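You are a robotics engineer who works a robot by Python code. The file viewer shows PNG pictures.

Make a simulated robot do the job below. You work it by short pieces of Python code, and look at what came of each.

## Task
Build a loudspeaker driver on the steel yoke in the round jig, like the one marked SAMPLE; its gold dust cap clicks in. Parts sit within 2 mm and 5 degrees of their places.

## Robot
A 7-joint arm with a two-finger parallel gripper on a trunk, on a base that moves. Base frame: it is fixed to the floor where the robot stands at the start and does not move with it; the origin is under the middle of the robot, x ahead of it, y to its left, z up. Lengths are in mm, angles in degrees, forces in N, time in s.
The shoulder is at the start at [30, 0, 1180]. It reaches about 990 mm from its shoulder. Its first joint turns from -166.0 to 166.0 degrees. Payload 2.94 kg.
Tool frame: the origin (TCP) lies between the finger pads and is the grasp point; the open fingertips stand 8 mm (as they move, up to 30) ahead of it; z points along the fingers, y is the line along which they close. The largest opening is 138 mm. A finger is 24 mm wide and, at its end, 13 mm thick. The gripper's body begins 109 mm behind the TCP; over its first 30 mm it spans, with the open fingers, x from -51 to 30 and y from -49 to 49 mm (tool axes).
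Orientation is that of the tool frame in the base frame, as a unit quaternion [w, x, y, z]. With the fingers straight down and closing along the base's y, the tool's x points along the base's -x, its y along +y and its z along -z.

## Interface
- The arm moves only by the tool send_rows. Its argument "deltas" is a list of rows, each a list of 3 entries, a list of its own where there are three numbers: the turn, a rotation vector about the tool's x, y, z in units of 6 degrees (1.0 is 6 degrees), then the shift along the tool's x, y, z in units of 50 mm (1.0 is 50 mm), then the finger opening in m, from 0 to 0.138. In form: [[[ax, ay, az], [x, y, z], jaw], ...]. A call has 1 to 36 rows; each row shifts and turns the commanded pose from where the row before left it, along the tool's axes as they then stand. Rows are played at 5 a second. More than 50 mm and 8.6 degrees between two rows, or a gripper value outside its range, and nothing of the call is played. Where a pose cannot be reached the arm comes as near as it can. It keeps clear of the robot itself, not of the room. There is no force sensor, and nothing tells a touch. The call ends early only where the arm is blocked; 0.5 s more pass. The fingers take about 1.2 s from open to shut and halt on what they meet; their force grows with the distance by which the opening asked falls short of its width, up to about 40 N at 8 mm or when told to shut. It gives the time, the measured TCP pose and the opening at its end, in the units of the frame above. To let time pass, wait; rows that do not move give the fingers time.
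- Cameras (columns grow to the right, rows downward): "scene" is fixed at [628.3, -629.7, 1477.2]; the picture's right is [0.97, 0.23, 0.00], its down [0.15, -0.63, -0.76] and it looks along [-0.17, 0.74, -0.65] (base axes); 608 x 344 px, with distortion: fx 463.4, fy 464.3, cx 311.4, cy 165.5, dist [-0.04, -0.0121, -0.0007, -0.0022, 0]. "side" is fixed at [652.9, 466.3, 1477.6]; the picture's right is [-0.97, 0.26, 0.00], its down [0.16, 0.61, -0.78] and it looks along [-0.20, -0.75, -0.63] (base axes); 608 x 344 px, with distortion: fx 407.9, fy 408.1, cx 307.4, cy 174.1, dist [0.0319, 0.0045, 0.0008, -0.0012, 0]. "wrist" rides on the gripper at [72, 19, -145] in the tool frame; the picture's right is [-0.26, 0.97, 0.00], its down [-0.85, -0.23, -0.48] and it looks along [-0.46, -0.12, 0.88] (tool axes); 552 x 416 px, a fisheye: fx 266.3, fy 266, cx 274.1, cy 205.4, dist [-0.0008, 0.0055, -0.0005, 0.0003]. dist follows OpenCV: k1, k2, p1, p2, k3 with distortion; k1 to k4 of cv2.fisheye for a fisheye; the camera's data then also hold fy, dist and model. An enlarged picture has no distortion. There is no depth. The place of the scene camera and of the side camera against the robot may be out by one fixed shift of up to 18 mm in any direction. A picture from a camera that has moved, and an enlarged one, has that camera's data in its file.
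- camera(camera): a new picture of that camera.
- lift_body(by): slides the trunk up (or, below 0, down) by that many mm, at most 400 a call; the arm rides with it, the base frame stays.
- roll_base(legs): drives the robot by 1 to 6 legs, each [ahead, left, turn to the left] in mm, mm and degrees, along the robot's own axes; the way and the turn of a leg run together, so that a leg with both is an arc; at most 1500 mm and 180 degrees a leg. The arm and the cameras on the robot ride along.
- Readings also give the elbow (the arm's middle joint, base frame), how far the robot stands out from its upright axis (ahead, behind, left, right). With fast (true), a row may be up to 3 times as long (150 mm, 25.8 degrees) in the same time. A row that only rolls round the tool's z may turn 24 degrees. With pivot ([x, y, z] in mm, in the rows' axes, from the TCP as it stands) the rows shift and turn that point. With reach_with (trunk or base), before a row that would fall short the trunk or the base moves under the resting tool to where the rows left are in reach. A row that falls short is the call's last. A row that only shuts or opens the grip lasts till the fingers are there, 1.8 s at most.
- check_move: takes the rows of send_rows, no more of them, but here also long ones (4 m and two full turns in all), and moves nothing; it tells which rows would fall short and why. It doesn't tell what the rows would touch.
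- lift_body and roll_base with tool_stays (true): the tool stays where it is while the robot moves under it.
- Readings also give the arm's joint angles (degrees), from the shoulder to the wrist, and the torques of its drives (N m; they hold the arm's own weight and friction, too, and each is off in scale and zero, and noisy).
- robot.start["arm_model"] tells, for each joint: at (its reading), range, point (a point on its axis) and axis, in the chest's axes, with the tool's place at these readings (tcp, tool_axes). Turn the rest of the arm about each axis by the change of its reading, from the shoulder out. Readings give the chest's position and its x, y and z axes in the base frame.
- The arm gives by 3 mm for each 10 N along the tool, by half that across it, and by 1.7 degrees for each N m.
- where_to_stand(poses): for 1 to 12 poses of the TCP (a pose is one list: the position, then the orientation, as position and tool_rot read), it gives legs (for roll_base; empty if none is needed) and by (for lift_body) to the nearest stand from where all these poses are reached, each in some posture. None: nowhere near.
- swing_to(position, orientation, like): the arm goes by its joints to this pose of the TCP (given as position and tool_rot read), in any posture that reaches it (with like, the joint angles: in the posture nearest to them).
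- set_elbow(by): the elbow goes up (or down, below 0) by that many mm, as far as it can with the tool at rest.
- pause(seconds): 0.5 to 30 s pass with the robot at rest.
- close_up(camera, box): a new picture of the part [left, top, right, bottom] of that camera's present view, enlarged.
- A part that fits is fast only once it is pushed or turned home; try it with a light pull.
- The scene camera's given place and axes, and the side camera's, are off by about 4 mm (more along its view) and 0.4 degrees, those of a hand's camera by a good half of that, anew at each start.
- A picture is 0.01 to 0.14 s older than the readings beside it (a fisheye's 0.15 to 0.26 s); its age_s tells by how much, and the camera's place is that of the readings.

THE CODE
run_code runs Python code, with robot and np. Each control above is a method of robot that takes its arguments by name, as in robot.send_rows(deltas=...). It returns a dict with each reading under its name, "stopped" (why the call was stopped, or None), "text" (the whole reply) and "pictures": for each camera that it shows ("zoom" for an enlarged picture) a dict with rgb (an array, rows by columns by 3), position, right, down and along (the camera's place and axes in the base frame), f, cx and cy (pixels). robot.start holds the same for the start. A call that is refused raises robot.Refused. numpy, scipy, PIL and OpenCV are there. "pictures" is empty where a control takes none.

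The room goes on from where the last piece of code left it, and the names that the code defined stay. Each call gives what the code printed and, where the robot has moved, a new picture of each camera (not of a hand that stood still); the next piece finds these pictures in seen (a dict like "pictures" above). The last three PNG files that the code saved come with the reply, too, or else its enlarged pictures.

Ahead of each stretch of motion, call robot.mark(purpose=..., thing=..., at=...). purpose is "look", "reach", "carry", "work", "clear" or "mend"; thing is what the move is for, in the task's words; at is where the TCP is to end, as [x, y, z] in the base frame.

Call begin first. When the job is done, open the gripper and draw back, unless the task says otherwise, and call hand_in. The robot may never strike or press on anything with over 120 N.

Request:
begin()

```text
The code runs in /workdir/runs/start0.
clock: 0.0
position: [360.1, -233.7, 1196.8]
tool_rot: [0.0, -0.001, 1.0, 0.0]
width: 137.9
joint angles: [9.5, 4.5, -27.2, 102.6, 2.2, 73.4, -37.3]
joint torques: [0.61, -10.27, -1.01, -8.18, -0.04, 0.11, 0.09]
elbow: [84.2, -24.6, 1539.4]
trunk travel left (down, up): [-400.0, 54.0]
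robot x, y, heading: [-0.1, 0.4, -0.1]
stands out: [412.0, 283.0, 283.0, 326.0]
chest position: [-0.5, -0.2, 1179.9]
chest axes: [[1.0, 0.0, 0.0], [0.0, 1.0, 0.0], [0.0, 0.0, 1.0]]
at 0 s; pictures: scene, wrist, side
```

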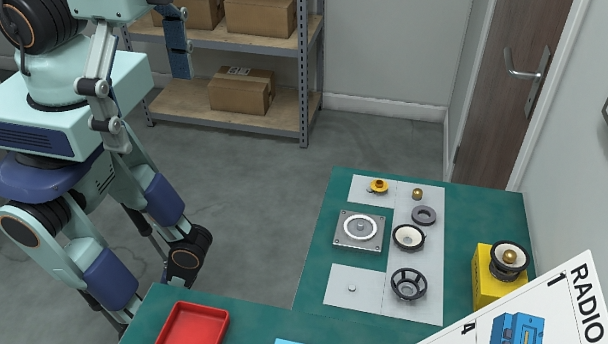

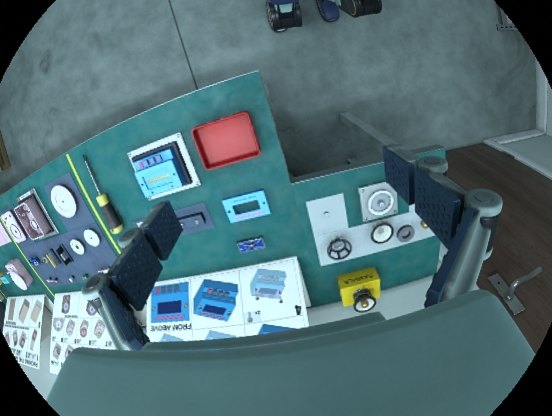

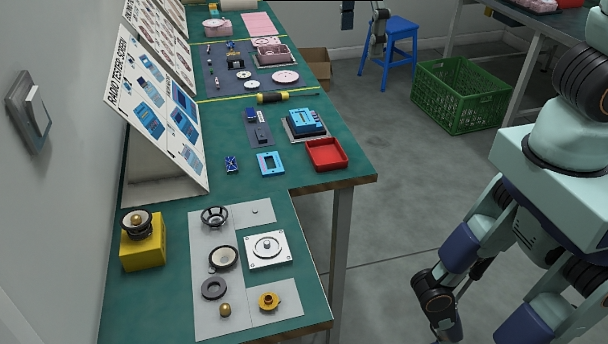

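```python
import json
print({k:(v if k not in('pictures',) else None) for k,v in robot.start.items()})
for k,p in robot.start['pictures'].items():
    print(k,{a:b for a,b in p.items() if a!='rgb'})
from PIL import Image
def cu(cam,box,name):
    r=robot.close_up(camera=cam,box=box)
    p=list(r['pictures'].values())[0]
    Image.fromarray(p['rgb']).save(name)
    print(name,p['rgb'].shape,{a:b for a,b in p.items() if a!='rgb'})
    return p
s1=cu('scene',[315,160,465,330],'s1.png')
d1=cu('side',[175,190,315,344],'d1.png')
s2=cu('scene',[465,230,550,315],'s2.png')
```

```text
{'stopped': None, 'text': 'clock: 0.0\nposition: [360.1, -233.7, 1196.8]\ntool_rot: [0.0, -0.001, 1.0, 0.0]\nwidth: 137.9\njoint angles: [9.5, 4.5, -27.2, 102.6, 2.2, 73.4, -37.3]\njoint torques: [0.61, -10.27, -1.01, -8.18, -0.04, 0.11, 0.09]\nelbow: [84.2, -24.6, 1539.4]\ntrunk travel left (down, up): [-400.0, 54.0]\nrobot x, y, heading: [-0.1, 0.4, -0.1]\nstands out: [412.0, 283.0, 283.0, 326.0]\nchest position: [-0.5, -0.2, 1179.9]\nchest axes: [[1.0, 0.0, 0.0], [0.0, 1.0, 0.0], [0.0, 0.0, 1.0]]', 'clock': 0.0, 'position': [360.1, -233.7, 1196.8], 'tool_rot': [0.0, -0.001, 1.0, 0.0], 'width': 137.9, 'joint angles': [9.5, 4.5, -27.2, 102.6, 2.2, 73.4, -37.3], 'joint torques': [0.61, -10.27, -1.01, -8.18, -0.04, 0.11, 0.09], 'elbow': [84.2, -24.6, 1539.4], 'trunk travel left (down, up)': [-400.0, 54.0], 'robot x, y, heading': [-0.1, 0.4, -0.1], 'stands out': [412.0, 283.0, 283.0, 326.0], 'chest position': [-0.5, -0.2, 1179.9], 'chest axes': [[1.0, 0.0, 0.0], [0.0, 1.0, 0.0], [0.0, 0.0, 1.0]], 'pictures': None, 'arm_model': {'at': [9.53, 4.52, -27.19, 102.57, 2.16, 73.41, -37.27], 'range': [[-164.0, 164.0], [-84.0, 118.0], [-147.0, 147.0], [2.0, 147.0], [-164.0, 164.0], [-115.0, 115.0], [-172.0, 172.0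]], 'point': [[30.0, 0.0, -140.0], [30.0, 0.0, 0.0], [38.4, -1.4, 107.7], [85.3, -25.1, 356.5], [179.3, -95.0, 357.3], [360.8, -233.2, 289.4], [360.8, -233.2, 219.4]], 'axis': [[0.0, 0.0, -1.0], [0.1656, 0.9862, 0.0], [0.0778, -0.0131, 0.9969], [0.5966, 0.8017, -0.036], [0.7627, -0.5804, -0.2854], [0.6056, 0.7958, 0.0001], [0.0001, 0.0, -1.0]], 'slides': [False, False, False, False, False, False, False], 'tcp': [360.9, -233.2, 17.4], 'tool_axes': [[-1.0, 0.0, -0.0001], [0.0, 1.0, 0.0], [0.0001, 0.0, -1.0]]}}
scene {'position': array([ 628.3, -629.7, 1477.2]), 'right': array([0.9734, 0.2292, 0.    ]), 'down': array([ 0.1491, -0.6331, -0.7596]), 'along': array([-0.1741,  0.7393, -0.6504]), 'f': 463.4, 'cx': 311.4, 'cy': 165.5, 'fy': 464.3, 'dist': array([-0.04  , -0.0121, -0.0007, -0.0022,  0.    ]), 'model': 'radial', 'age_s': 0.117}
wrist {'position': array([ 290.3, -214.1, 1344.5]), 'right': array([2.628e-01, 9.649e-01, 6.000e-04]), 'down': array([ 0.8484, -0.2314,  0.4761]), 'along': array([ 0.4596, -0.1246, -0.8793]), 'f': 266.3, 'cx': 274.1, 'cy': 205.4, 'fy': 266.0, 'dist': array([-0.0008,  0.0055, -0.0005,  0.0003]), 'model': 'fisheye', 'age_s': 0.174}
side {'position': array([ 652.9,  466.3, 1477.6]), 'right': array([-0.966 ,  0.2587,  0.    ]), 'down': array([ 0.1627,  0.6075, -0.7775]), 'along': array([-0.2011, -0.751 , -0.6289]), 'f': 407.9, 'cx': 307.4, 'cy': 174.1, 'fy': 408.1, 'dist': array([ 0.0319,  0.0045,  0.0008, -0.0012,  0.    ]), 'model': 'radial', 'age_s': 0.119}
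s1.png (346, 608, 3) {'position': array([ 628.3, -629.7, 1477.2]), 'right': array([0.9734, 0.2292, 0.    ]), 'down': array([ 0.1491, -0.6331, -0.7596]), 'along': array([-0.1741,  0.7393, -0.6504]), 'f': 932.2, 'cx': 143.6, 'cy': 10.9, 'age_s': 0.117}
d1.png (346, 608, 3) {'position': array([ 652.9,  466.3, 1477.6]), 'right': array([-0.966 ,  0.2587,  0.    ]), 'down': array([ 0.1627,  0.6075, -0.7775]), 'along': array([-0.2011, -0.751 , -0.6289]), 'f': 921.7, 'cx': 444.2, 'cy': -35.8, 'age_s': 0.119}
s2.png (346, 608, 3) {'position': array([ 628.3, -629.7, 1477.2]), 'right': array([0.9734, 0.2292, 0.    ]), 'down': array([ 0.1491, -0.6331, -0.7596]), 'along': array([-0.1741,  0.7393, -0.6504]), 'f': 1829.8, 'cx': -483.3, 'cy': -256.2, 'age_s': 0.117}
at 0 s; pictures: s1.png, d1.png, s2.png
```

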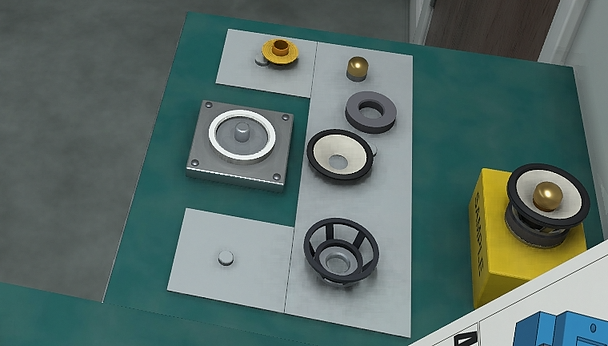

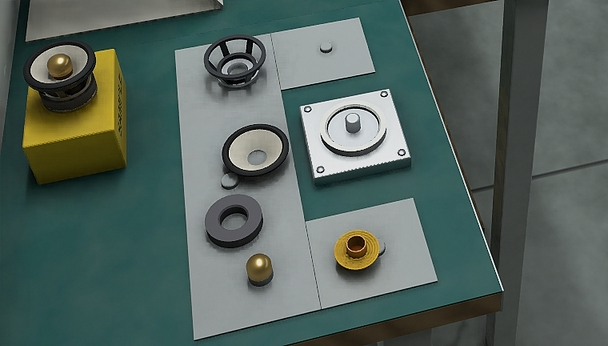

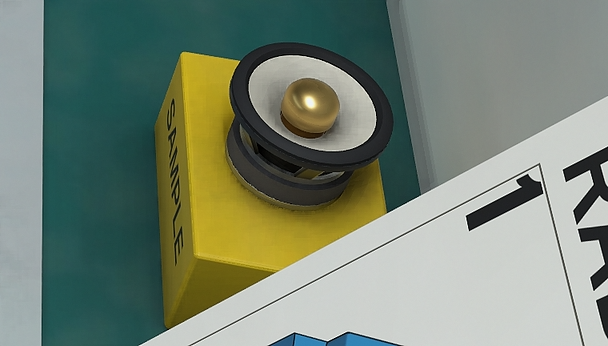

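```python
def cuq(cam,box):
    r=robot.close_up(camera=cam,box=box)
    return list(r['pictures'].values())[0]
Z={}
def zc(cam,c,name,w=100):
    h=w*344/608
    p=cuq(cam,[c[0]-w/2,c[1]-h/2,c[0]+w/2,c[1]+h/2]); Z[name]=p; return p
def mont(names,fn,cols=2,sc=1):
    ims=[Z[n]['rgb'] for n in names]
    h=max(i.shape[0] for i in ims); w=max(i.shape[1] for i in ims)
    rows=(len(ims)+cols-1)//cols
    M=np.zeros((rows*h,cols*w,3),np.uint8)
    for k,i in enumerate(ims):
        M[(k//cols)*h:(k//cols)*h+i.shape[0],(k%cols)*w:(k%cols)*w+i.shape[1]]=i
    im=Image.fromarray(M)
    if sc!=1: im=im.resize((int(im.width*sc),int(im.height*sc)),Image.LANCZOS)
    im.save(fn)
zc('scene',(361,230),'s_jig');zc('scene',(398,190),'s_coil');zc('scene',(413,228),'s_cone');zc('scene',(408,284),'s_bask')
zc('side',(268,248),'d_jig');zc('side',(250,304),'d_coil');zc('side',(220,272),'d_cone');zc('side',(222,215),'d_bask')
zc('side',(139,228),'d_samp');zc('scene',(508,262),'s_samp')
mont(['s_jig','s_coil','s_cone','s_bask'],'a.png')
mont(['d_jig','d_coil','d_cone','d_bask'],'b.png')
mont(['s_samp','d_samp'],'c.png',sc=1.4)
for k,p in Z.items(): print(k,p['rgb'].shape,p['f'],p['cx'],p['cy'])
```

```text
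s_jig (346, 608, 3) 2801.2 2.5 -218.0
s_coil (346, 608, 3) 2791.7 -220.5 24.5
s_cone (346, 608, 3) 2782.2 -310.6 -204.3
s_bask (346, 608, 3) 2766.4 -278.6 -539.0
d_jig (346, 608, 3) 2488.2 543.4 -276.7
d_coil (346, 608, 3) 2492.3 652.5 -615.9
d_cone (346, 608, 3) 2495.8 835.3 -423.1
d_bask (346, 608, 3) 2492.2 823.5 -76.5
d_samp (346, 608, 3) 2495.8 1324.8 -154.5
s_samp (346, 608, 3) 2706.4 -862.9 -398.7
at 0 s; pictures: a.png, b.png, c.png
```

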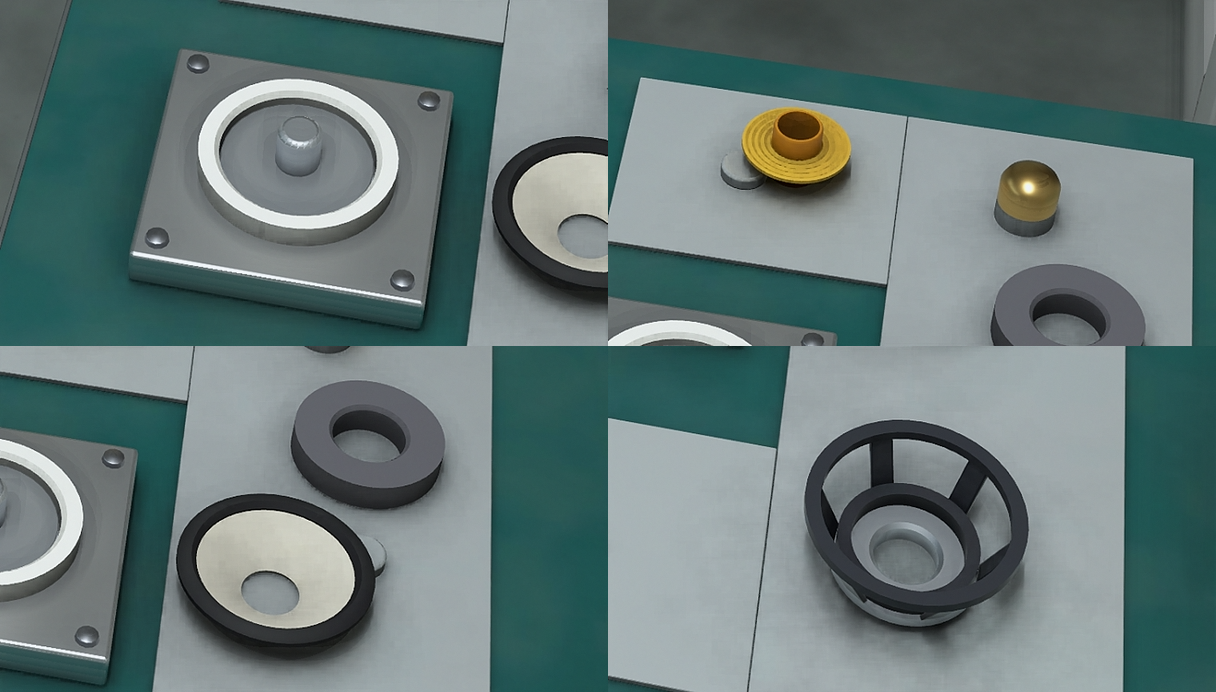

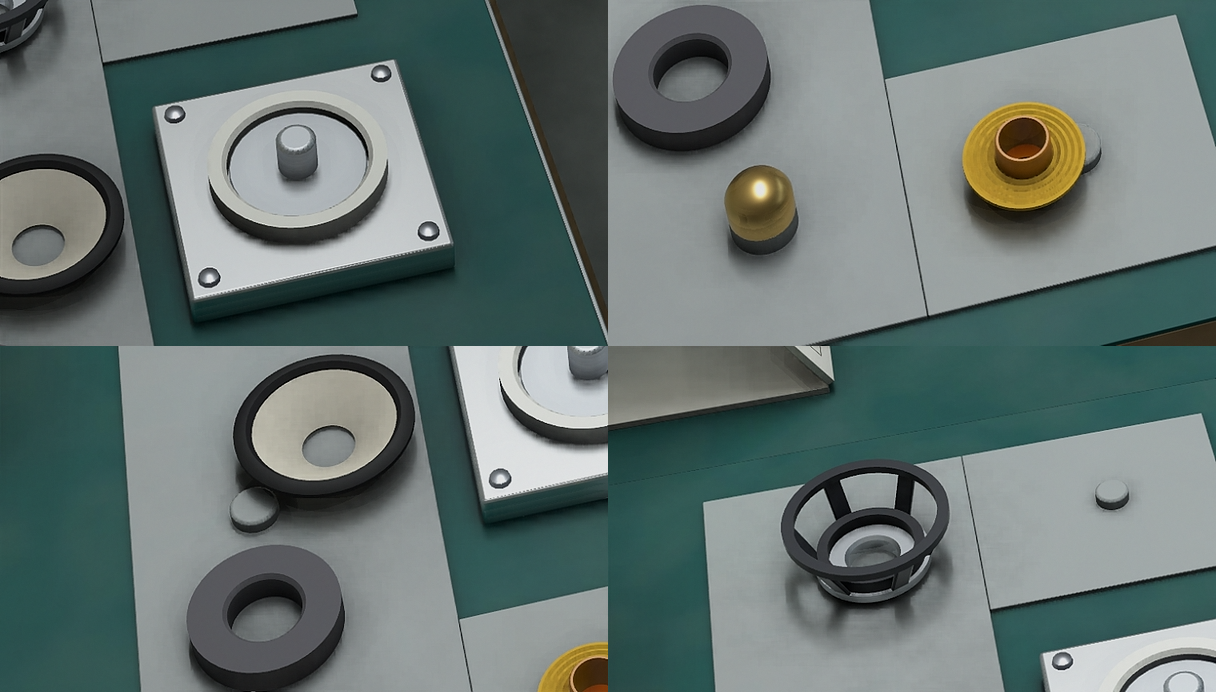

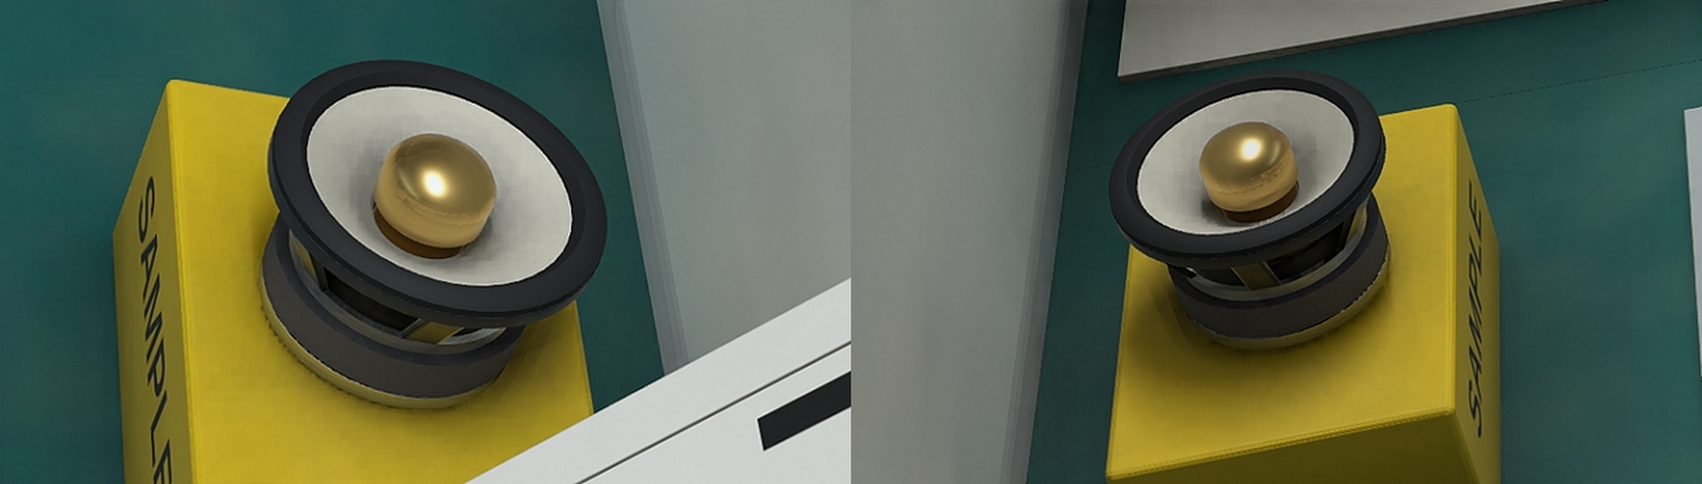

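```python
import cv2
from scipy.optimize import least_squares
from scipy.spatial.transform import Rotation as Rot
def zc(cam,c,name,w=100):
    asp=416/552 if cam=='wrist' else 344/608
    h=w*asp
    p=cuq(cam,[c[0]-w/2,c[1]-h/2,c[0]+w/2,c[1]+h/2]); Z[name]=p; return p
zc('wrist',(380,212),'w_jig',92);zc('wrist',(340,232),'w_bask',92);zc('wrist',(360,292),'w_samp',92);zc('wrist',(405,225),'w_mag',92)
mont(['w_jig','w_bask','w_samp','w_mag'],'a.png')
for k in ['w_jig','w_bask']: print({a:b for a,b in Z[k].items() if a!='rgb'},Z[k]['rgb'].shape)
def Rm(p): return np.array([p['right'],p['down'],p['along']])
def ray(p,uv):
    u,v=uv
    if 'model' in p and p['model']=='fisheye':
        K=np.array([[p['f'],0,p['cx']],[0,p['fy'],p['cy']],[0,0,1.]])
        x,y=cv2.fisheye.undistortPoints(np.array([[[u,v]]],float),K,np.array(p['dist'],float))[0,0]
    elif 'model' in p and p['model']=='radial':
        K=np.array([[p['f'],0,p['cx']],[0,p['fy'],p['cy']],[0,0,1.]])
        x,y=cv2.undistortPoints(np.array([[[u,v]]],float),K,np.array(p['dist'],float))[0,0]
    else:
        x,y=(u-p['cx'])/p['f'],(v-p['cy'])/p['f']
    d=Rm(p).T@np.array([x,y,1.]); return np.array(p['position'],float),d/np.linalg.norm(d)
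def proj(p,X):
    X=np.atleast_2d(X).astype(float); c=(X-p['position'])@Rm(p).T
    if 'model' in p and p['model'] in('fisheye','radial'):
        K=np.array([[p['f'],0,p['cx']],[0,p['fy'],p['cy']],[0,0,1.]])
        if p['model']=='fisheye':
            return cv2.fisheye.projectPoints(c[None],np.zeros(3),np.zeros(3),K,np.array(p['dist'],float))[0][0]
        return cv2.projectPoints(c,np.zeros(3),np.zeros(3),K,np.array(p['dist'],float))[0][:,0]
    return np.c_[c[:,0]/c[:,2]*p['f']+p['cx'],c[:,1]/c[:,2]*p['f']+p['cy']]
def tri(obs):
    A=np.zeros((3,3));b=np.zeros(3);rs=[]
    for p,uv in obs:
        o,d=ray(p,uv);M=np.eye(3)-np.outer(d,d);A+=M;b+=M@o;rs.append((o,M))
    X=np.linalg.solve(A,b)
    return X.round(1),[round(float(np.linalg.norm(M@(X-o))),1) for o,M in rs]
def onz(p,uv,z):
    o,d=ray(p,uv);return o+d*(z-o[2])/d[2]
for a,b in [((198,62),(428,230)),((429,100),(209,277)),((402,279),(174,113)),((157,237),(381,73)),((299,130),(296,138))]:
    print(tri([(Z['s_jig'],a),(Z['d_jig'],b)]))
```

```text
{'position': array([ 290.3, -214.1, 1344.5]), 'right': array([2.628e-01, 9.649e-01, 6.000e-04]), 'down': array([ 0.8484, -0.2314,  0.4761]), 'along': array([ 0.4596, -0.1246, -0.8793]), 'f': 1320.0, 'cx': -302.6, 'cy': 238.2, 'age_s': 0.174} (552, 552, 3)
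{'position': array([ 290.3, -214.1, 1344.5]), 'right': array([2.628e-01, 9.649e-01, 6.000e-04]), 'down': array([ 0.8484, -0.2314,  0.4761]), 'along': array([ 0.4596, -0.1246, -0.8793]), 'f': 1450.1, 'cx': -109.0, 'cy': 117.9, 'age_s': 0.174} (552, 552, 3)
(array([553. , -38.5, 856.3]), [2.7, 2.7])
(array([623.2, -37.8, 856.3]), [2.5, 2.5])
(array([ 623.8, -108.2,  856.4]), [2.5, 2.5])
(array([ 553.5, -108.8,  855.9]), [2.4, 2.4])
(array([588.1, -73.3, 871.9]), [2.5, 2.5])
at 0 s; pictures: a.png
```

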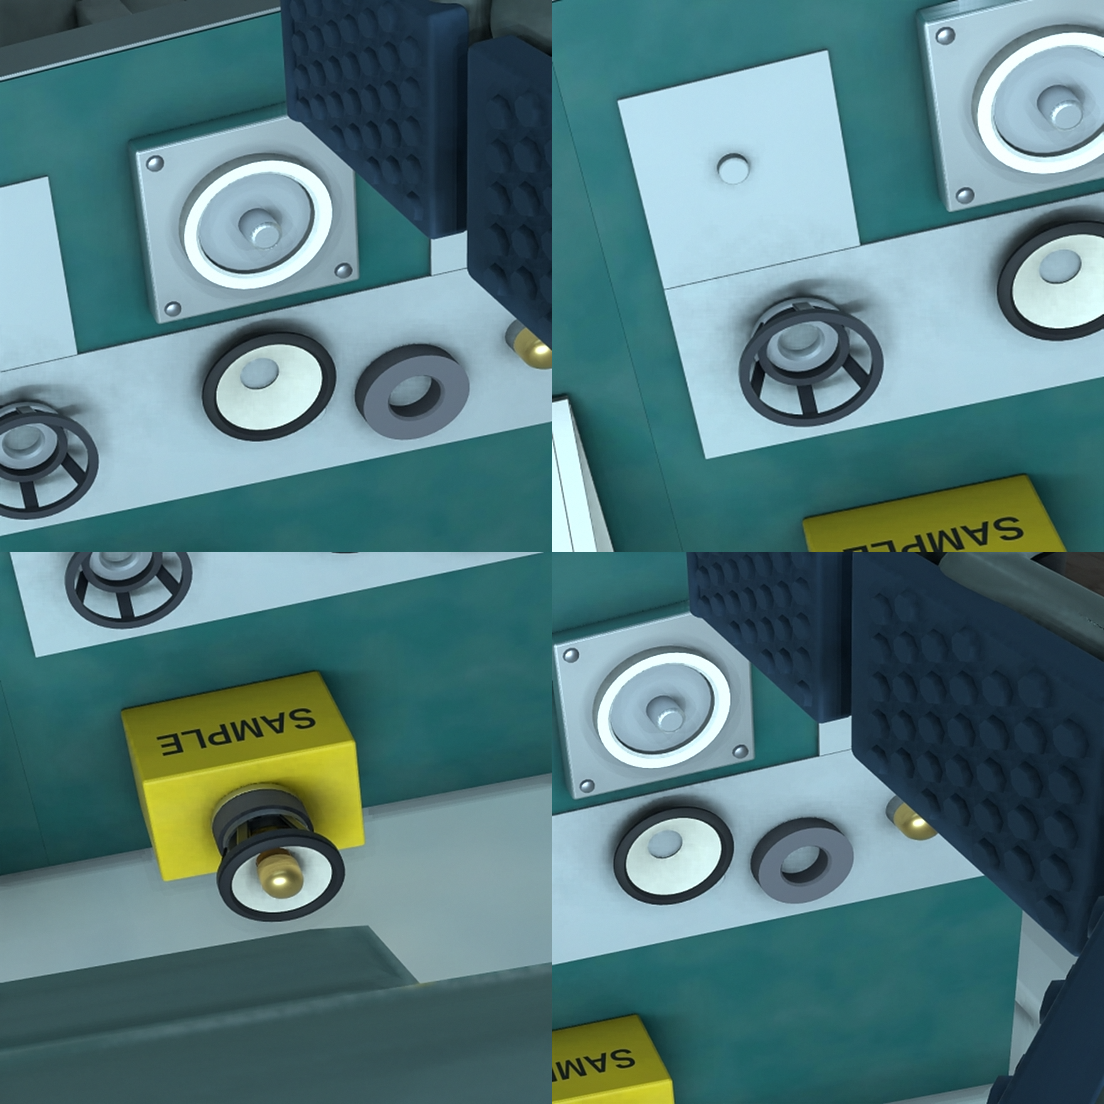

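```python
zc('scene',(345,285),'s_matL',100);zc('scene',(420,305),'s_matN',100);zc('scene',(385,190),'s_matF',100)
zc('side',(215,322),'d_matF',80);zc('side',(285,305),'d_matF2',80)
mont(['s_matL','s_matN','s_matF','d_matF','d_matF2'],'a.png')
def crop(name,c,half=20,sc=8):
    im=Z[name]['rgb']; M=np.array([[sc,0,-(c[0]-half)*sc+ (sc-1)/2],[0,sc,-(c[1]-half)*sc+(sc-1)/2]],float)
    return cv2.warpAffine(im,M,(2*half*sc,2*half*sc),flags=cv2.INTER_CUBIC)
```

```text
Traceback (most recent call last):
  File "code4", line 3, in <module>
    zc('side',(215,322),'d_matF',80);zc('side',(285,305),'d_matF2',80)
    ~~^^^^^^^^^^^^^^^^^^^^^^^^^^^^^^
  File "code3", line 8, in zc
    p=cuq(cam,[c[0]-w/2,c[1]-h/2,c[0]+w/2,c[1]+h/2]); Z[name]=p; return p
  File "code2", line 3, in cuq
    r=robot.close_up(camera=cam,box=box)
Refused: 344.63157894736844 is not a number from 0 to 344
at 0 s; pictures: 019_zoom.png, 020_zoom.png, 021_zoom.png
```

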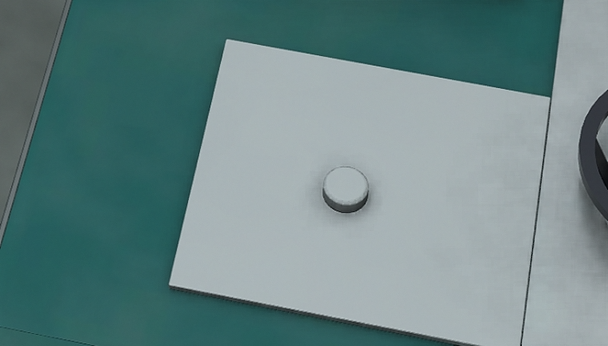

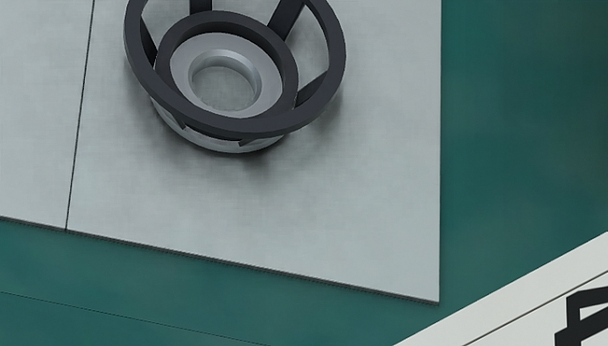

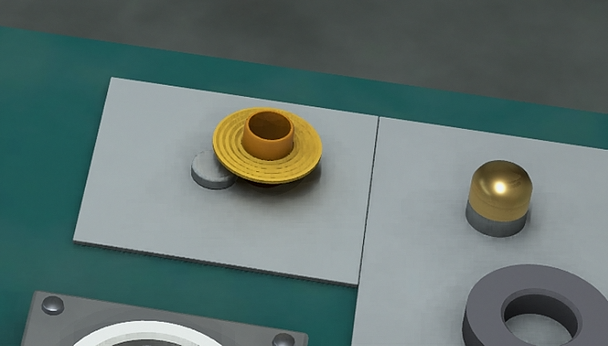

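```python
zc('side',(215,320),'d_matF',80);zc('side',(285,305),'d_matF2',80)
mont(['d_matF','d_matF2'],'a.png')
def crop(name,c,half=20,sc=8):
    im=Z[name]['rgb']; M=np.array([[sc,0,-(c[0]-half)*sc],[0,sc,-(c[1]-half)*sc]],float)
    return cv2.warpAffine(im,M,(2*half*sc,2*half*sc),flags=cv2.INTER_CUBIC)
PT={
'b1':[('s_jig',(198,62)),('d_jig',(428,230))],
'b2':[('s_jig',(429,100)),('d_jig',(209,277)),('w_jig',(343,271))],
'b3':[('s_jig',(402,279)),('d_jig',(174,113)),('w_jig',(173,309))],
'b4':[('s_jig',(157,237)),('d_jig',(381,73)),('w_jig',(155,163))],
'mLn':[('s_matL',(169,285)),('d_bask',(593,67)),('w_bask',(66,100))],
'mLf':[('s_matL',(226,39)),('w_bask',(276,50)),('d_jig',(356,11))],
'mSf':[('s_matL',(550,97)),('d_bask',(383,262)),('w_bask',(308,245))],
'mSn':[('s_matN',(66,229)),('d_bask',(354,110)),('w_bask',(113,289))],
'mRn':[('s_matN',(439,301)),('d_bask',(96,156)),('w_bask',(154,458))],
'm2n':[('s_coil',(279,283)),('d_coil',(277,79))],
'm2f':[('s_coil',(299,117)),('d_coil',(320,315))],
'm2L':[('s_matF',(73,240)),('d_coil',(568,15))],
}
for k,o in PT.items(): print(k,tri([(Z[n],uv) for n,uv in o]),tri([(Z[n],uv) for n,uv in o if n[0]!='w']))
```

```text
b1 (array([553. , -38.5, 856.3]), [2.7, 2.7]) (array([553. , -38.5, 856.3]), [2.7, 2.7])
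b2 (array([624.5, -32. , 861.1]), [8.4, 2.0, 8.2]) (array([623.2, -37.8, 856.3]), [2.5, 2.5])
b3 (array([ 625.2, -102.2,  860.5]), [8.2, 2.0, 8.0]) (array([ 623.8, -108.2,  856.4]), [2.5, 2.5])
b4 (array([ 555. , -102.6,  859.6]), [8.0, 2.5, 8.1]) (array([ 553.5, -108.8,  855.9]), [2.4, 2.4])
mLn (array([ 556.4, -223.6,  847.2]), [7.2, 1.9, 7.4]) (array([ 554.6, -229.3,  844.6]), [2.1, 2.1])
mLf (array([ 555.7, -143.4,  848.8]), [8.0, 8.1, 2.6]) (array([ 554.1, -149.8,  845.5]), [2.5, 2.5])
mSf (array([ 645.3, -142.6,  849.3]), [7.7, 1.5, 7.8]) (array([ 643.8, -148.3,  845.5]), [2.0, 2.0])
mSn (array([ 646.6, -222.9,  848.1]), [7.4, 1.2, 7.7]) (array([ 644.7, -228.4,  844.7]), [1.8, 1.8])
mRn (array([ 739.5, -222.3,  849.2]), [7.1, 1.0, 7.5]) (array([ 738. , -227.3,  845.3]), [1.5, 1.5])
m2n (array([642.9,   2.6, 845.7]), [2.4, 2.4]) (array([642.9,   2.6, 845.7]), [2.4, 2.4])
m2f (array([642.3,  82.1, 845.2]), [2.8, 2.8]) (array([642.3,  82.1, 845.2]), [2.8, 2.8])
m2L (array([552.8,   1.6, 844.7]), [2.6, 2.6]) (array([552.8,   1.6, 844.7]), [2.6, 2.6])
at 0 s; pictures: a.png
```

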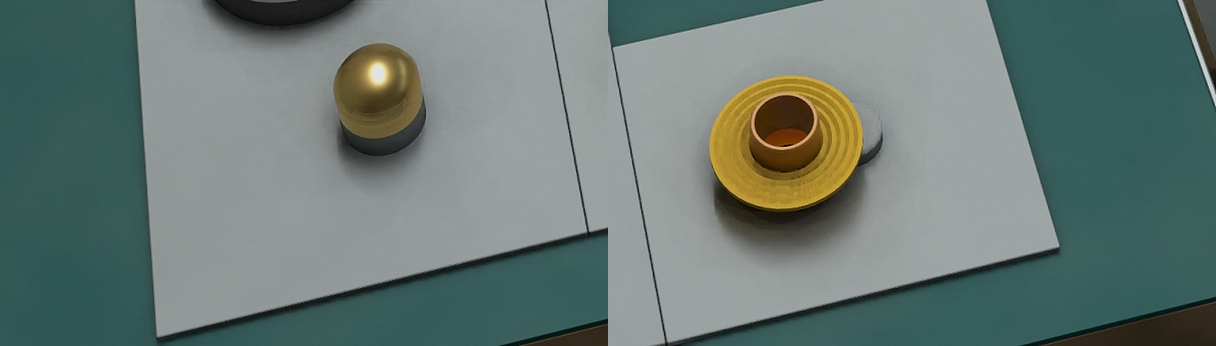

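```python
PT['m2L2']=[('s_matF',(111,77)),('d_matF2',(451,246))]
PT['m2R']=[('s_coil',(585,159)),('d_matF',(157,337))]
COR={'s':np.zeros(6),'d':np.zeros(6),'w':np.zeros(6)}
def corr(p,c,key):
    q=dict(p); R=Rm(p)
    if key=='w':   # in camera axes
        q['position']=np.array(p['position'])+R.T@c[:3]
        R2=Rot.from_rotvec(np.radians(c[3:])).as_matrix()@R
    else:
        q['position']=np.array(p['position'])+c[:3]
        R2=R@Rot.from_rotvec(np.radians(c[3:])).as_matrix().T
    q['right'],q['down'],q['along']=R2; return q
def C(n): return corr(Z[n],COR[n[0]],n[0])
def BA():
    keys=list(PT); X0=np.array([tri([(C(n),uv) for n,uv in PT[k]])[0] for k in keys])
    def res(x):
        cs={'s':x[0:6].copy(),'d':x[6:12].copy(),'w':x[12:18]}; sh=x[18:21]
        r=[x[0:3]/2.5,x[3:6]/0.25,x[6:9]/2.5,x[9:12]/0.25,x[12:15]/1.4,x[15:18]/0.15,sh/10]
        cs['s'][:3]+=sh;cs['d'][:3]+=sh
        X=x[21:].reshape(-1,3)
        for i,k in enumerate(keys):
            for n,uv in PT[k]:
                r.append((proj(corr(Z[n],cs[n[0]],n[0]),X[i])[0]-uv)/0.8)
        zs=np.array([X[i,2] for i,k in enumerate(keys) if k[0]=='m']); r.append((zs-zs.mean())/0.1)
        return np.concatenate(r)
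    s=least_squares(res,np.r_[np.zeros(21),X0.ravel()]); x=s.x
    COR['s']=x[0:6].copy();COR['d']=x[6:12].copy();COR['w']=x[12:18].copy();COR['s'][:3]+=x[18:21];COR['d'][:3]+=x[18:21]
    print(s.cost,x[:21].round(2))
    cov=np.linalg.inv(s.jac.T@s.jac)
    for i,k in enumerate(keys): print(k,x[21+3*i:24+3*i].round(1),np.sqrt(np.diag(cov)[21+3*i:24+3*i]).round(1))
BA()
```

```text
12.767131940946218 [ 0.64  0.49 -2.13  0.21  0.   -0.35 -0.75  0.23  2.65 -0.03 -0.04 -0.03
 -0.21  0.    0.19 -0.1   0.    0.09 -1.69 11.42  8.28]
b1 [553.3 -26.5 867.9] [2.  2.  2.5]
b2 [623.4 -26.4 867.6] [2.1 2.1 2.5]
b3 [623.6 -96.7 867.8] [2.1 2.  2.5]
b4 [553.5 -96.8 867.4] [2.  2.  2.5]
mLn [ 554.3 -217.   856.6] [2.  1.9 2.5]
mLf [ 553.9 -137.4  856.7] [2.  1.9 2.5]
mSf [ 643.5 -136.8  856.7] [2.2 2.  2.5]
mSn [ 644.2 -216.7  856.7] [2.2 2.  2.5]
mRn [ 737.2 -216.3  856.7] [2.4 2.  2.5]
m2n [643.1  14.  856.7] [2.2 2.1 2.5]
m2f [642.7  93.5 856.7] [2.2 2.2 2.5]
m2L [553.3  13.6 856.6] [2.  2.1 2.5]
m2L2 [553.   93.3 856.7] [2.  2.2 2.5]
m2R [735.9  94.  856.7] [2.5 2.3 2.5]
at 0 s; pictures: none, as the robot has not moved
```

```python
from scipy.ndimage import map_coordinates, gaussian_filter
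def circ(c,n=120,a0=0,a1=360):
    t=np.radians(np.linspace(a0,a1,n,endpoint=False)); return np.c_[c[0]+c[3]*np.cos(t),c[1]+c[3]*np.sin(t),np.full(n,c[2])]
def cres(c,obs):
    r=[]
    for p,pts in obs:
        P=proj(p,circ(c,360)); pts=np.array(pts,float)
        d=np.linalg.norm(pts[:,None]-P[None],axis=2); j=d.argmin(1)
        T=P[(j+1)%360]-P[j-1]; T/=np.linalg.norm(T,axis=1)[:,None]
        r.append((pts-P[j])[:,0]*T[:,1]-(pts-P[j])[:,1]*T[:,0])
    return np.concatenate(r)
def cfit(obs,c0,fix={},loss='linear'):
    c0=np.array(c0,float)
    for k,v in fix.items(): c0[k]=v
    fr=[i for i in range(4) if i not in fix]
    def f(x):
        c=c0.copy();c[fr]=x;return cres(c,obs)
    s=least_squares(f,c0[fr],loss=loss,f_scale=0.5,diff_step=None,x_scale=1.0)
    c0[fr]=s.x; return c0,np.median(np.abs(s.fun))
def edges(p,c,w=3,a0=0,a1=360,n=90,sign=0,thr=4):
    im=gaussian_filter(p['rgb'].astype(float),(0.8,0.8,0))
    P=proj(p,circ(c,n,a0,a1)); P2=proj(p,circ(c,n,a0+0.5,a1+0.5)); T=P2-P;T/=np.linalg.norm(T,axis=1)[:,None]
    N=np.c_[T[:,1],-T[:,0]]; Po=proj(p,circ([c[0],c[1],c[2],c[3]+0.1],n,a0,a1)); N*=np.sign(((Po-P)*N).sum(1))[:,None]
    s=np.arange(-w-0.5,w+0.51,0.25); out=[]
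    for q,nn in zip(P,N):
        xy=q+s[:,None]*nn
        if xy.min()<1 or xy[:,0].max()>im.shape[1]-2 or xy[:,1].max()>im.shape[0]-2: continue
        v=np.stack([map_coordinates(im[...,k],[xy[:,1],xy[:,0]],order=1) for k in range(3)],1)
        g=(v[4:]-v[:-4]); m=np.linalg.norm(g,axis=1)/1.73 if sign==0 else sign*g.mean(1)
        j=m.argmax()
        if 0<j<len(m)-1 and m[j]>thr:
            ww=np.clip(m[max(j-4,0):j+5]-0.7*m[j],0,None); jj=(np.arange(max(j-4,0),min(j+5,len(m)))*ww).sum()/ww.sum()
            out.append(q+(s[2]+jj*0.25)*nn)
    return np.array(out)
def refine(c,views,fix={},w=(3,2),sign=0):
    for ww in w:
        obs=[]
        for v in views:
            if isinstance(v,str): v=(v,0,360)
            p=C(v[0]) if isinstance(v[0],str) else v[0]
            e=edges(p,c,ww,v[1],v[2],sign=sign)
            if len(e): obs.append((p,e))
        c,e=cfit(obs,c,fix,'cauchy')
    return c,e
CI={}
def pick(name,picks,z0=865,ref=True,views=None,fix={}):
    obs=[(C(n),pts) for n,pts in picks.items()]
    W=np.array([onz(obs[0][0],uv,z0) for uv in obs[0][1]]); m=W.mean(0)
    c,e=cfit(obs,[m[0],m[1],z0,np.linalg.norm(W-m,axis=1).mean()],fix)
    c1=c.copy()
    if ref: c,e=refine(c,views or list(picks),fix)
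    CI[name]=c; print(name,'pick',c1.round(1),'ref',c.round(2),'dia',round(2*c[3],1),round(e,2))
def over(name,cs,sc=2,p=None):
    p=p or C(name); im=cv2.resize(p['rgb'],None,fx=sc,fy=sc,interpolation=cv2.INTER_CUBIC)
    for c in cs:
        if isinstance(c,str): c=CI[c]
        for q in proj(p,circ(c,48)):
            if np.abs(q).max()<5000: cv2.circle(im,(int(((q[0]+.5)*sc-.5)*16),int(((q[1]+.5)*sc-.5)*16)),16,(255,0,0),-1,cv2.LINE_AA,4)
    return im
pick('mag_o',{'s_cone':[(292,90),(361,35),(444,99),(375,141)],'d_cone':[(188,272),(272,199),(342,254),(255,327)]})
pick('mag_i',{'s_cone':[(329,85),(365,58),(409,90),(372,116)],'d_cone':[(223,267),(268,227),(306,258),(262,296)]})
pick('cone_o',{'s_cone':[(177,212),(260,148),(376,232),(290,297)],'d_cone':[(234,88),(335,9),(414,68),(315,150)]})
pick('cone_w',{'s_cone':[(196,212),(265,164),(355,230),(285,282)],'d_cone':[(251,84),(332,23),(397,70),(318,134)]})
pick('cone_h',{'s_cone':[(241,245),(268,225),(299,248),(272,269)],'d_cone':[(302,102),(330,79),(355,98),(327,121)]})
pick('bask_o',{'s_bask':[(197,152),(288,74),(420,178),(330,265)],'d_bask':[(173,185),(268,114),(341,162),(245,234)]},z0=885)
pick('bask_i',{'s_bask':[(211,153),(290,87),(404,175),(325,251)],'d_bask':[(186,183),(265,124),(329,164),(250,222)]},z0=885)
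pick('spid',{'s_coil':[(134,142),(186,107),(243,148),(192,183)],'d_coil':[(354,158),(420,102),(478,150),(412,209)]})
pick('form',{'s_coil':[(164,126),(190,109),(215,127),(190,143)],'d_coil':[(387,140),(417,116),(445,137),(415,163)]},z0=875)
pick('jig_o',{'s_jig':[(198,150),(292,79),(398,157),(305,228)],'d_jig':[(209,166),(300,91),(388,152),(293,228)],'w_jig':[(184,238),(265,160),(333,212),(250,289)]},z0=875)
cv2.imwrite('a.png',np.vstack([over('s_cone',CI),over('d_cone',CI)])[...,::-1])
cv2.imwrite('b.png',np.vstack([over('s_bask',CI),over('d_bask',CI)])[...,::-1])
cv2.imwrite('c.png',np.vstack([over('s_coil',CI),over('d_coil',CI)])[...,::-1])
```

```text
mag_o pick [697.8   2.2 866.6  22.6] ref [698.33   2.15 866.98  22.54] dia 45.1 0.09
mag_i pick [698.1   2.2 866.9  12.1] ref [698.3    2.09 867.1   12.15] dia 24.3 0.19
cone_o pick [673.8 -60.5 869.6  28.3] ref [673.7  -60.82 869.96  28.34] dia 56.7 0.12
cone_w pick [673.7 -60.9 869.4  22.6] ref [673.7  -60.83 869.43  22.46] dia 44.9 0.22
cone_h pick [673.7 -60.9 858.3   8.4] ref [673.71 -60.81 858.54   8.41] dia 16.8 0.11
bask_o pick [ 680.3 -167.3  880.6   28.8] ref [ 680.27 -167.52  880.82   29.42] dia 58.8 0.61
bask_i pick [ 680.1 -167.5  880.7   24.7] ref [ 680.17 -167.38  881.98   24.51] dia 49.0 0.17
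spid pick [608.5  58.4 868.7  17.7] ref [608.52  58.43 869.16  17.52] dia 35.0 0.09
form pick [608.1  58.7 876.5   8.1] ref [608.16  58.56 876.56   7.2 ] dia 14.4 0.32
jig_o pick [588.3 -61.4 874.2  29. ] ref [588.44 -61.65 874.31  29.09] dia 58.2 0.14
at 0 s; pictures: a.png, b.png, c.png
```

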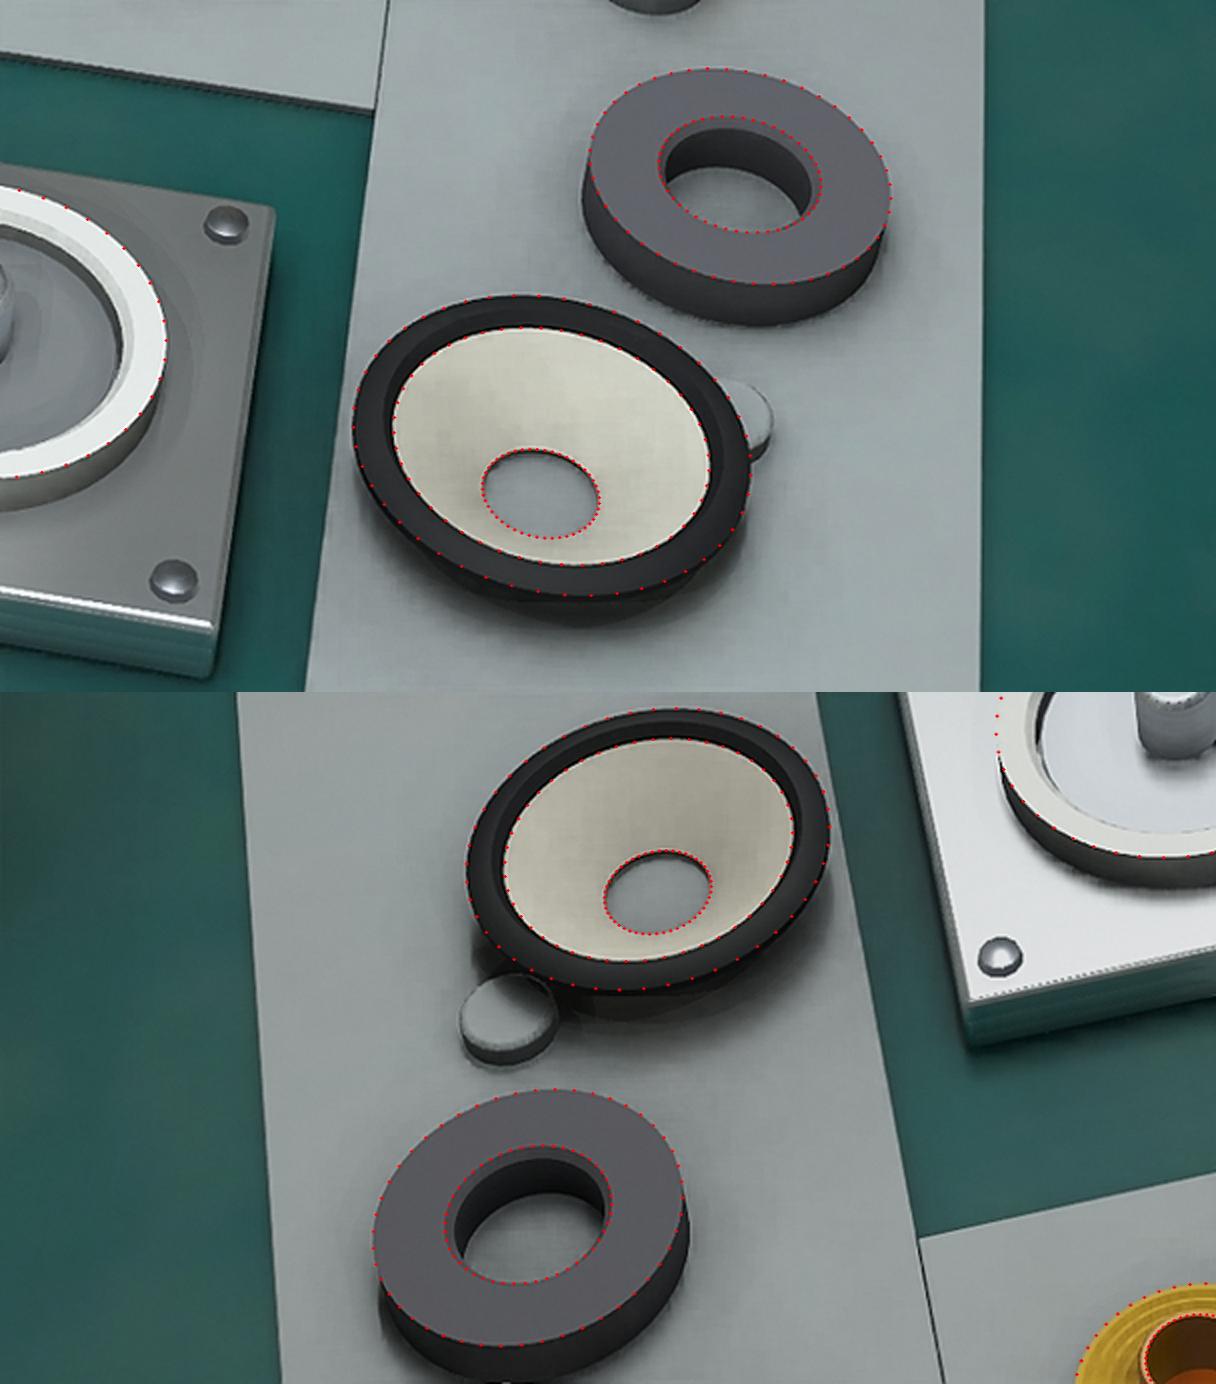

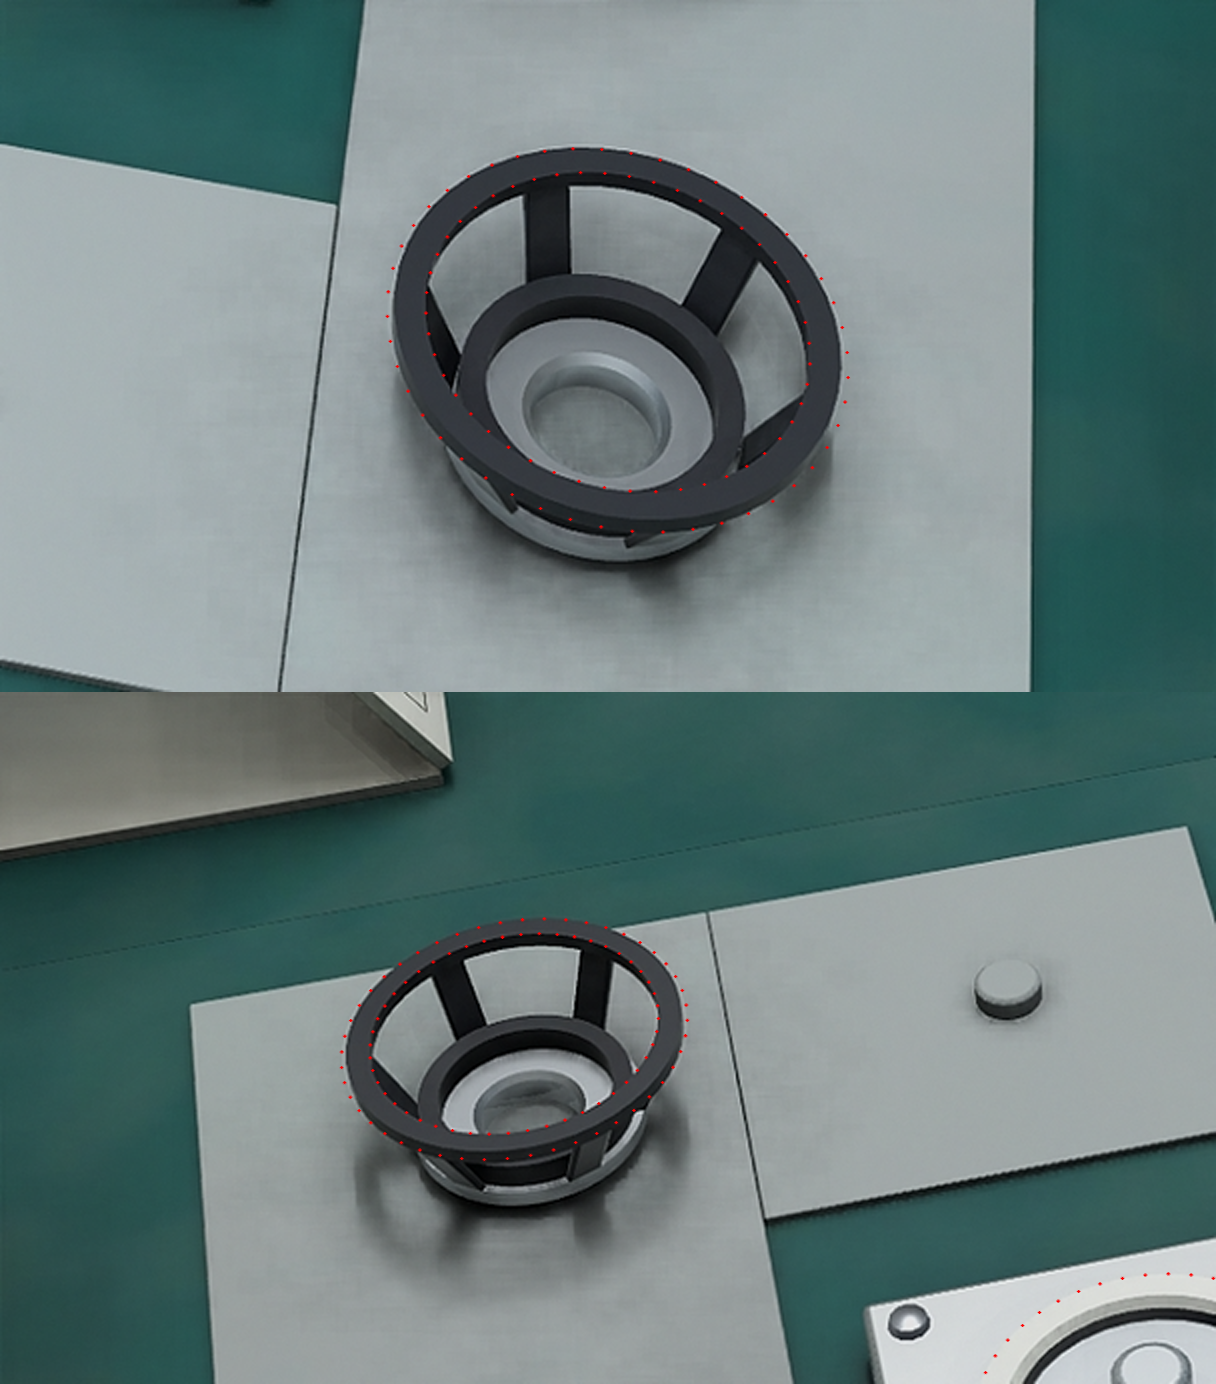

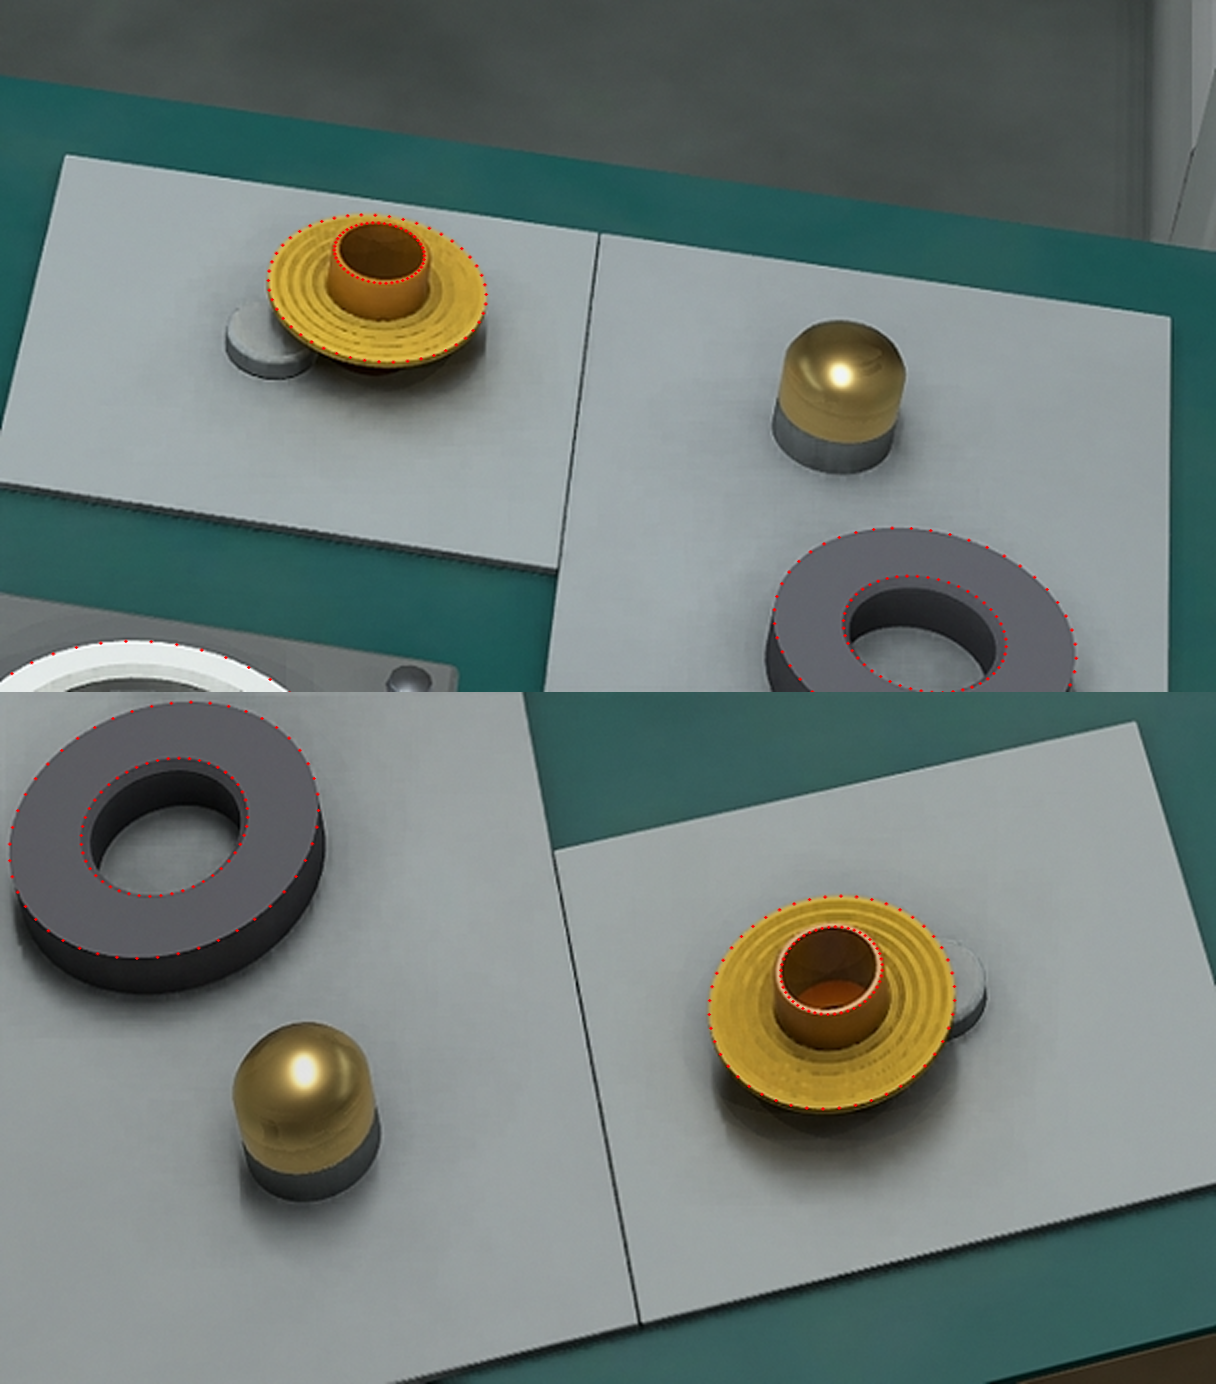

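```python
def big(name,box,sc,cs=[],grid=True):
    p=C(name) if isinstance(name,str) else name
    x0,y0,x1,y1=box
    M=np.array([[sc,0,-x0*sc],[0,sc,-y0*sc]],float)
    im=cv2.warpAffine(p['rgb'],M,(int((x1-x0)*sc),int((y1-y0)*sc)),flags=cv2.INTER_CUBIC)
    for c in cs:
        if isinstance(c,str): c=CI[c]
        for q in proj(p,circ(c,36)):
            if np.abs(q).max()<5000: cv2.circle(im,(int((q[0]-x0)*sc*16),int((q[1]-y0)*sc*16)),20,(255,0,0),-1,cv2.LINE_AA,4)
    if grid:
        for x in range(int(np.ceil(x0/20))*20,int(x1),20):
            cv2.line(im,(int((x-x0)*sc),0),(int((x-x0)*sc),8),(255,255,0),1);cv2.putText(im,str(x),(int((x-x0)*sc)-12,20),0,0.4,(255,255,0),1)
        for y in range(int(np.ceil(y0/20))*20,int(y1),20):
            cv2.line(im,(0,int((y-y0)*sc)),(8,int((y-y0)*sc)),(255,255,0),1);cv2.putText(im,str(y),(10,int((y-y0)*sc)+4),0,0.4,(255,255,0),1)
    return im
def sv(fn,*ims,v=False):
    if v:
        w=max(i.shape[1] for i in ims); M=np.vstack([np.pad(i,((0,0),(0,w-i.shape[1]),(0,0))) for i in ims])
    else:
        h=max(i.shape[0] for i in ims); M=np.hstack([np.pad(i,((0,h-i.shape[0]),(0,0),(0,0))) for i in ims])
    Image.fromarray(M).save(fn)
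sv('a.png',big('s_jig',(190,60,410,260),3.5),big('d_jig',(190,60,410,260),3.5))
sv('b.png',big('s_coil',(370,145,470,245),6),big('d_matF',(320,35,440,165),5))
sv('c.png',big('s_samp',(170,30,450,300),3),big('d_samp',(170,30,410,270),3))
```

```text
at 0 s; pictures: a.png, b.png, c.png
```

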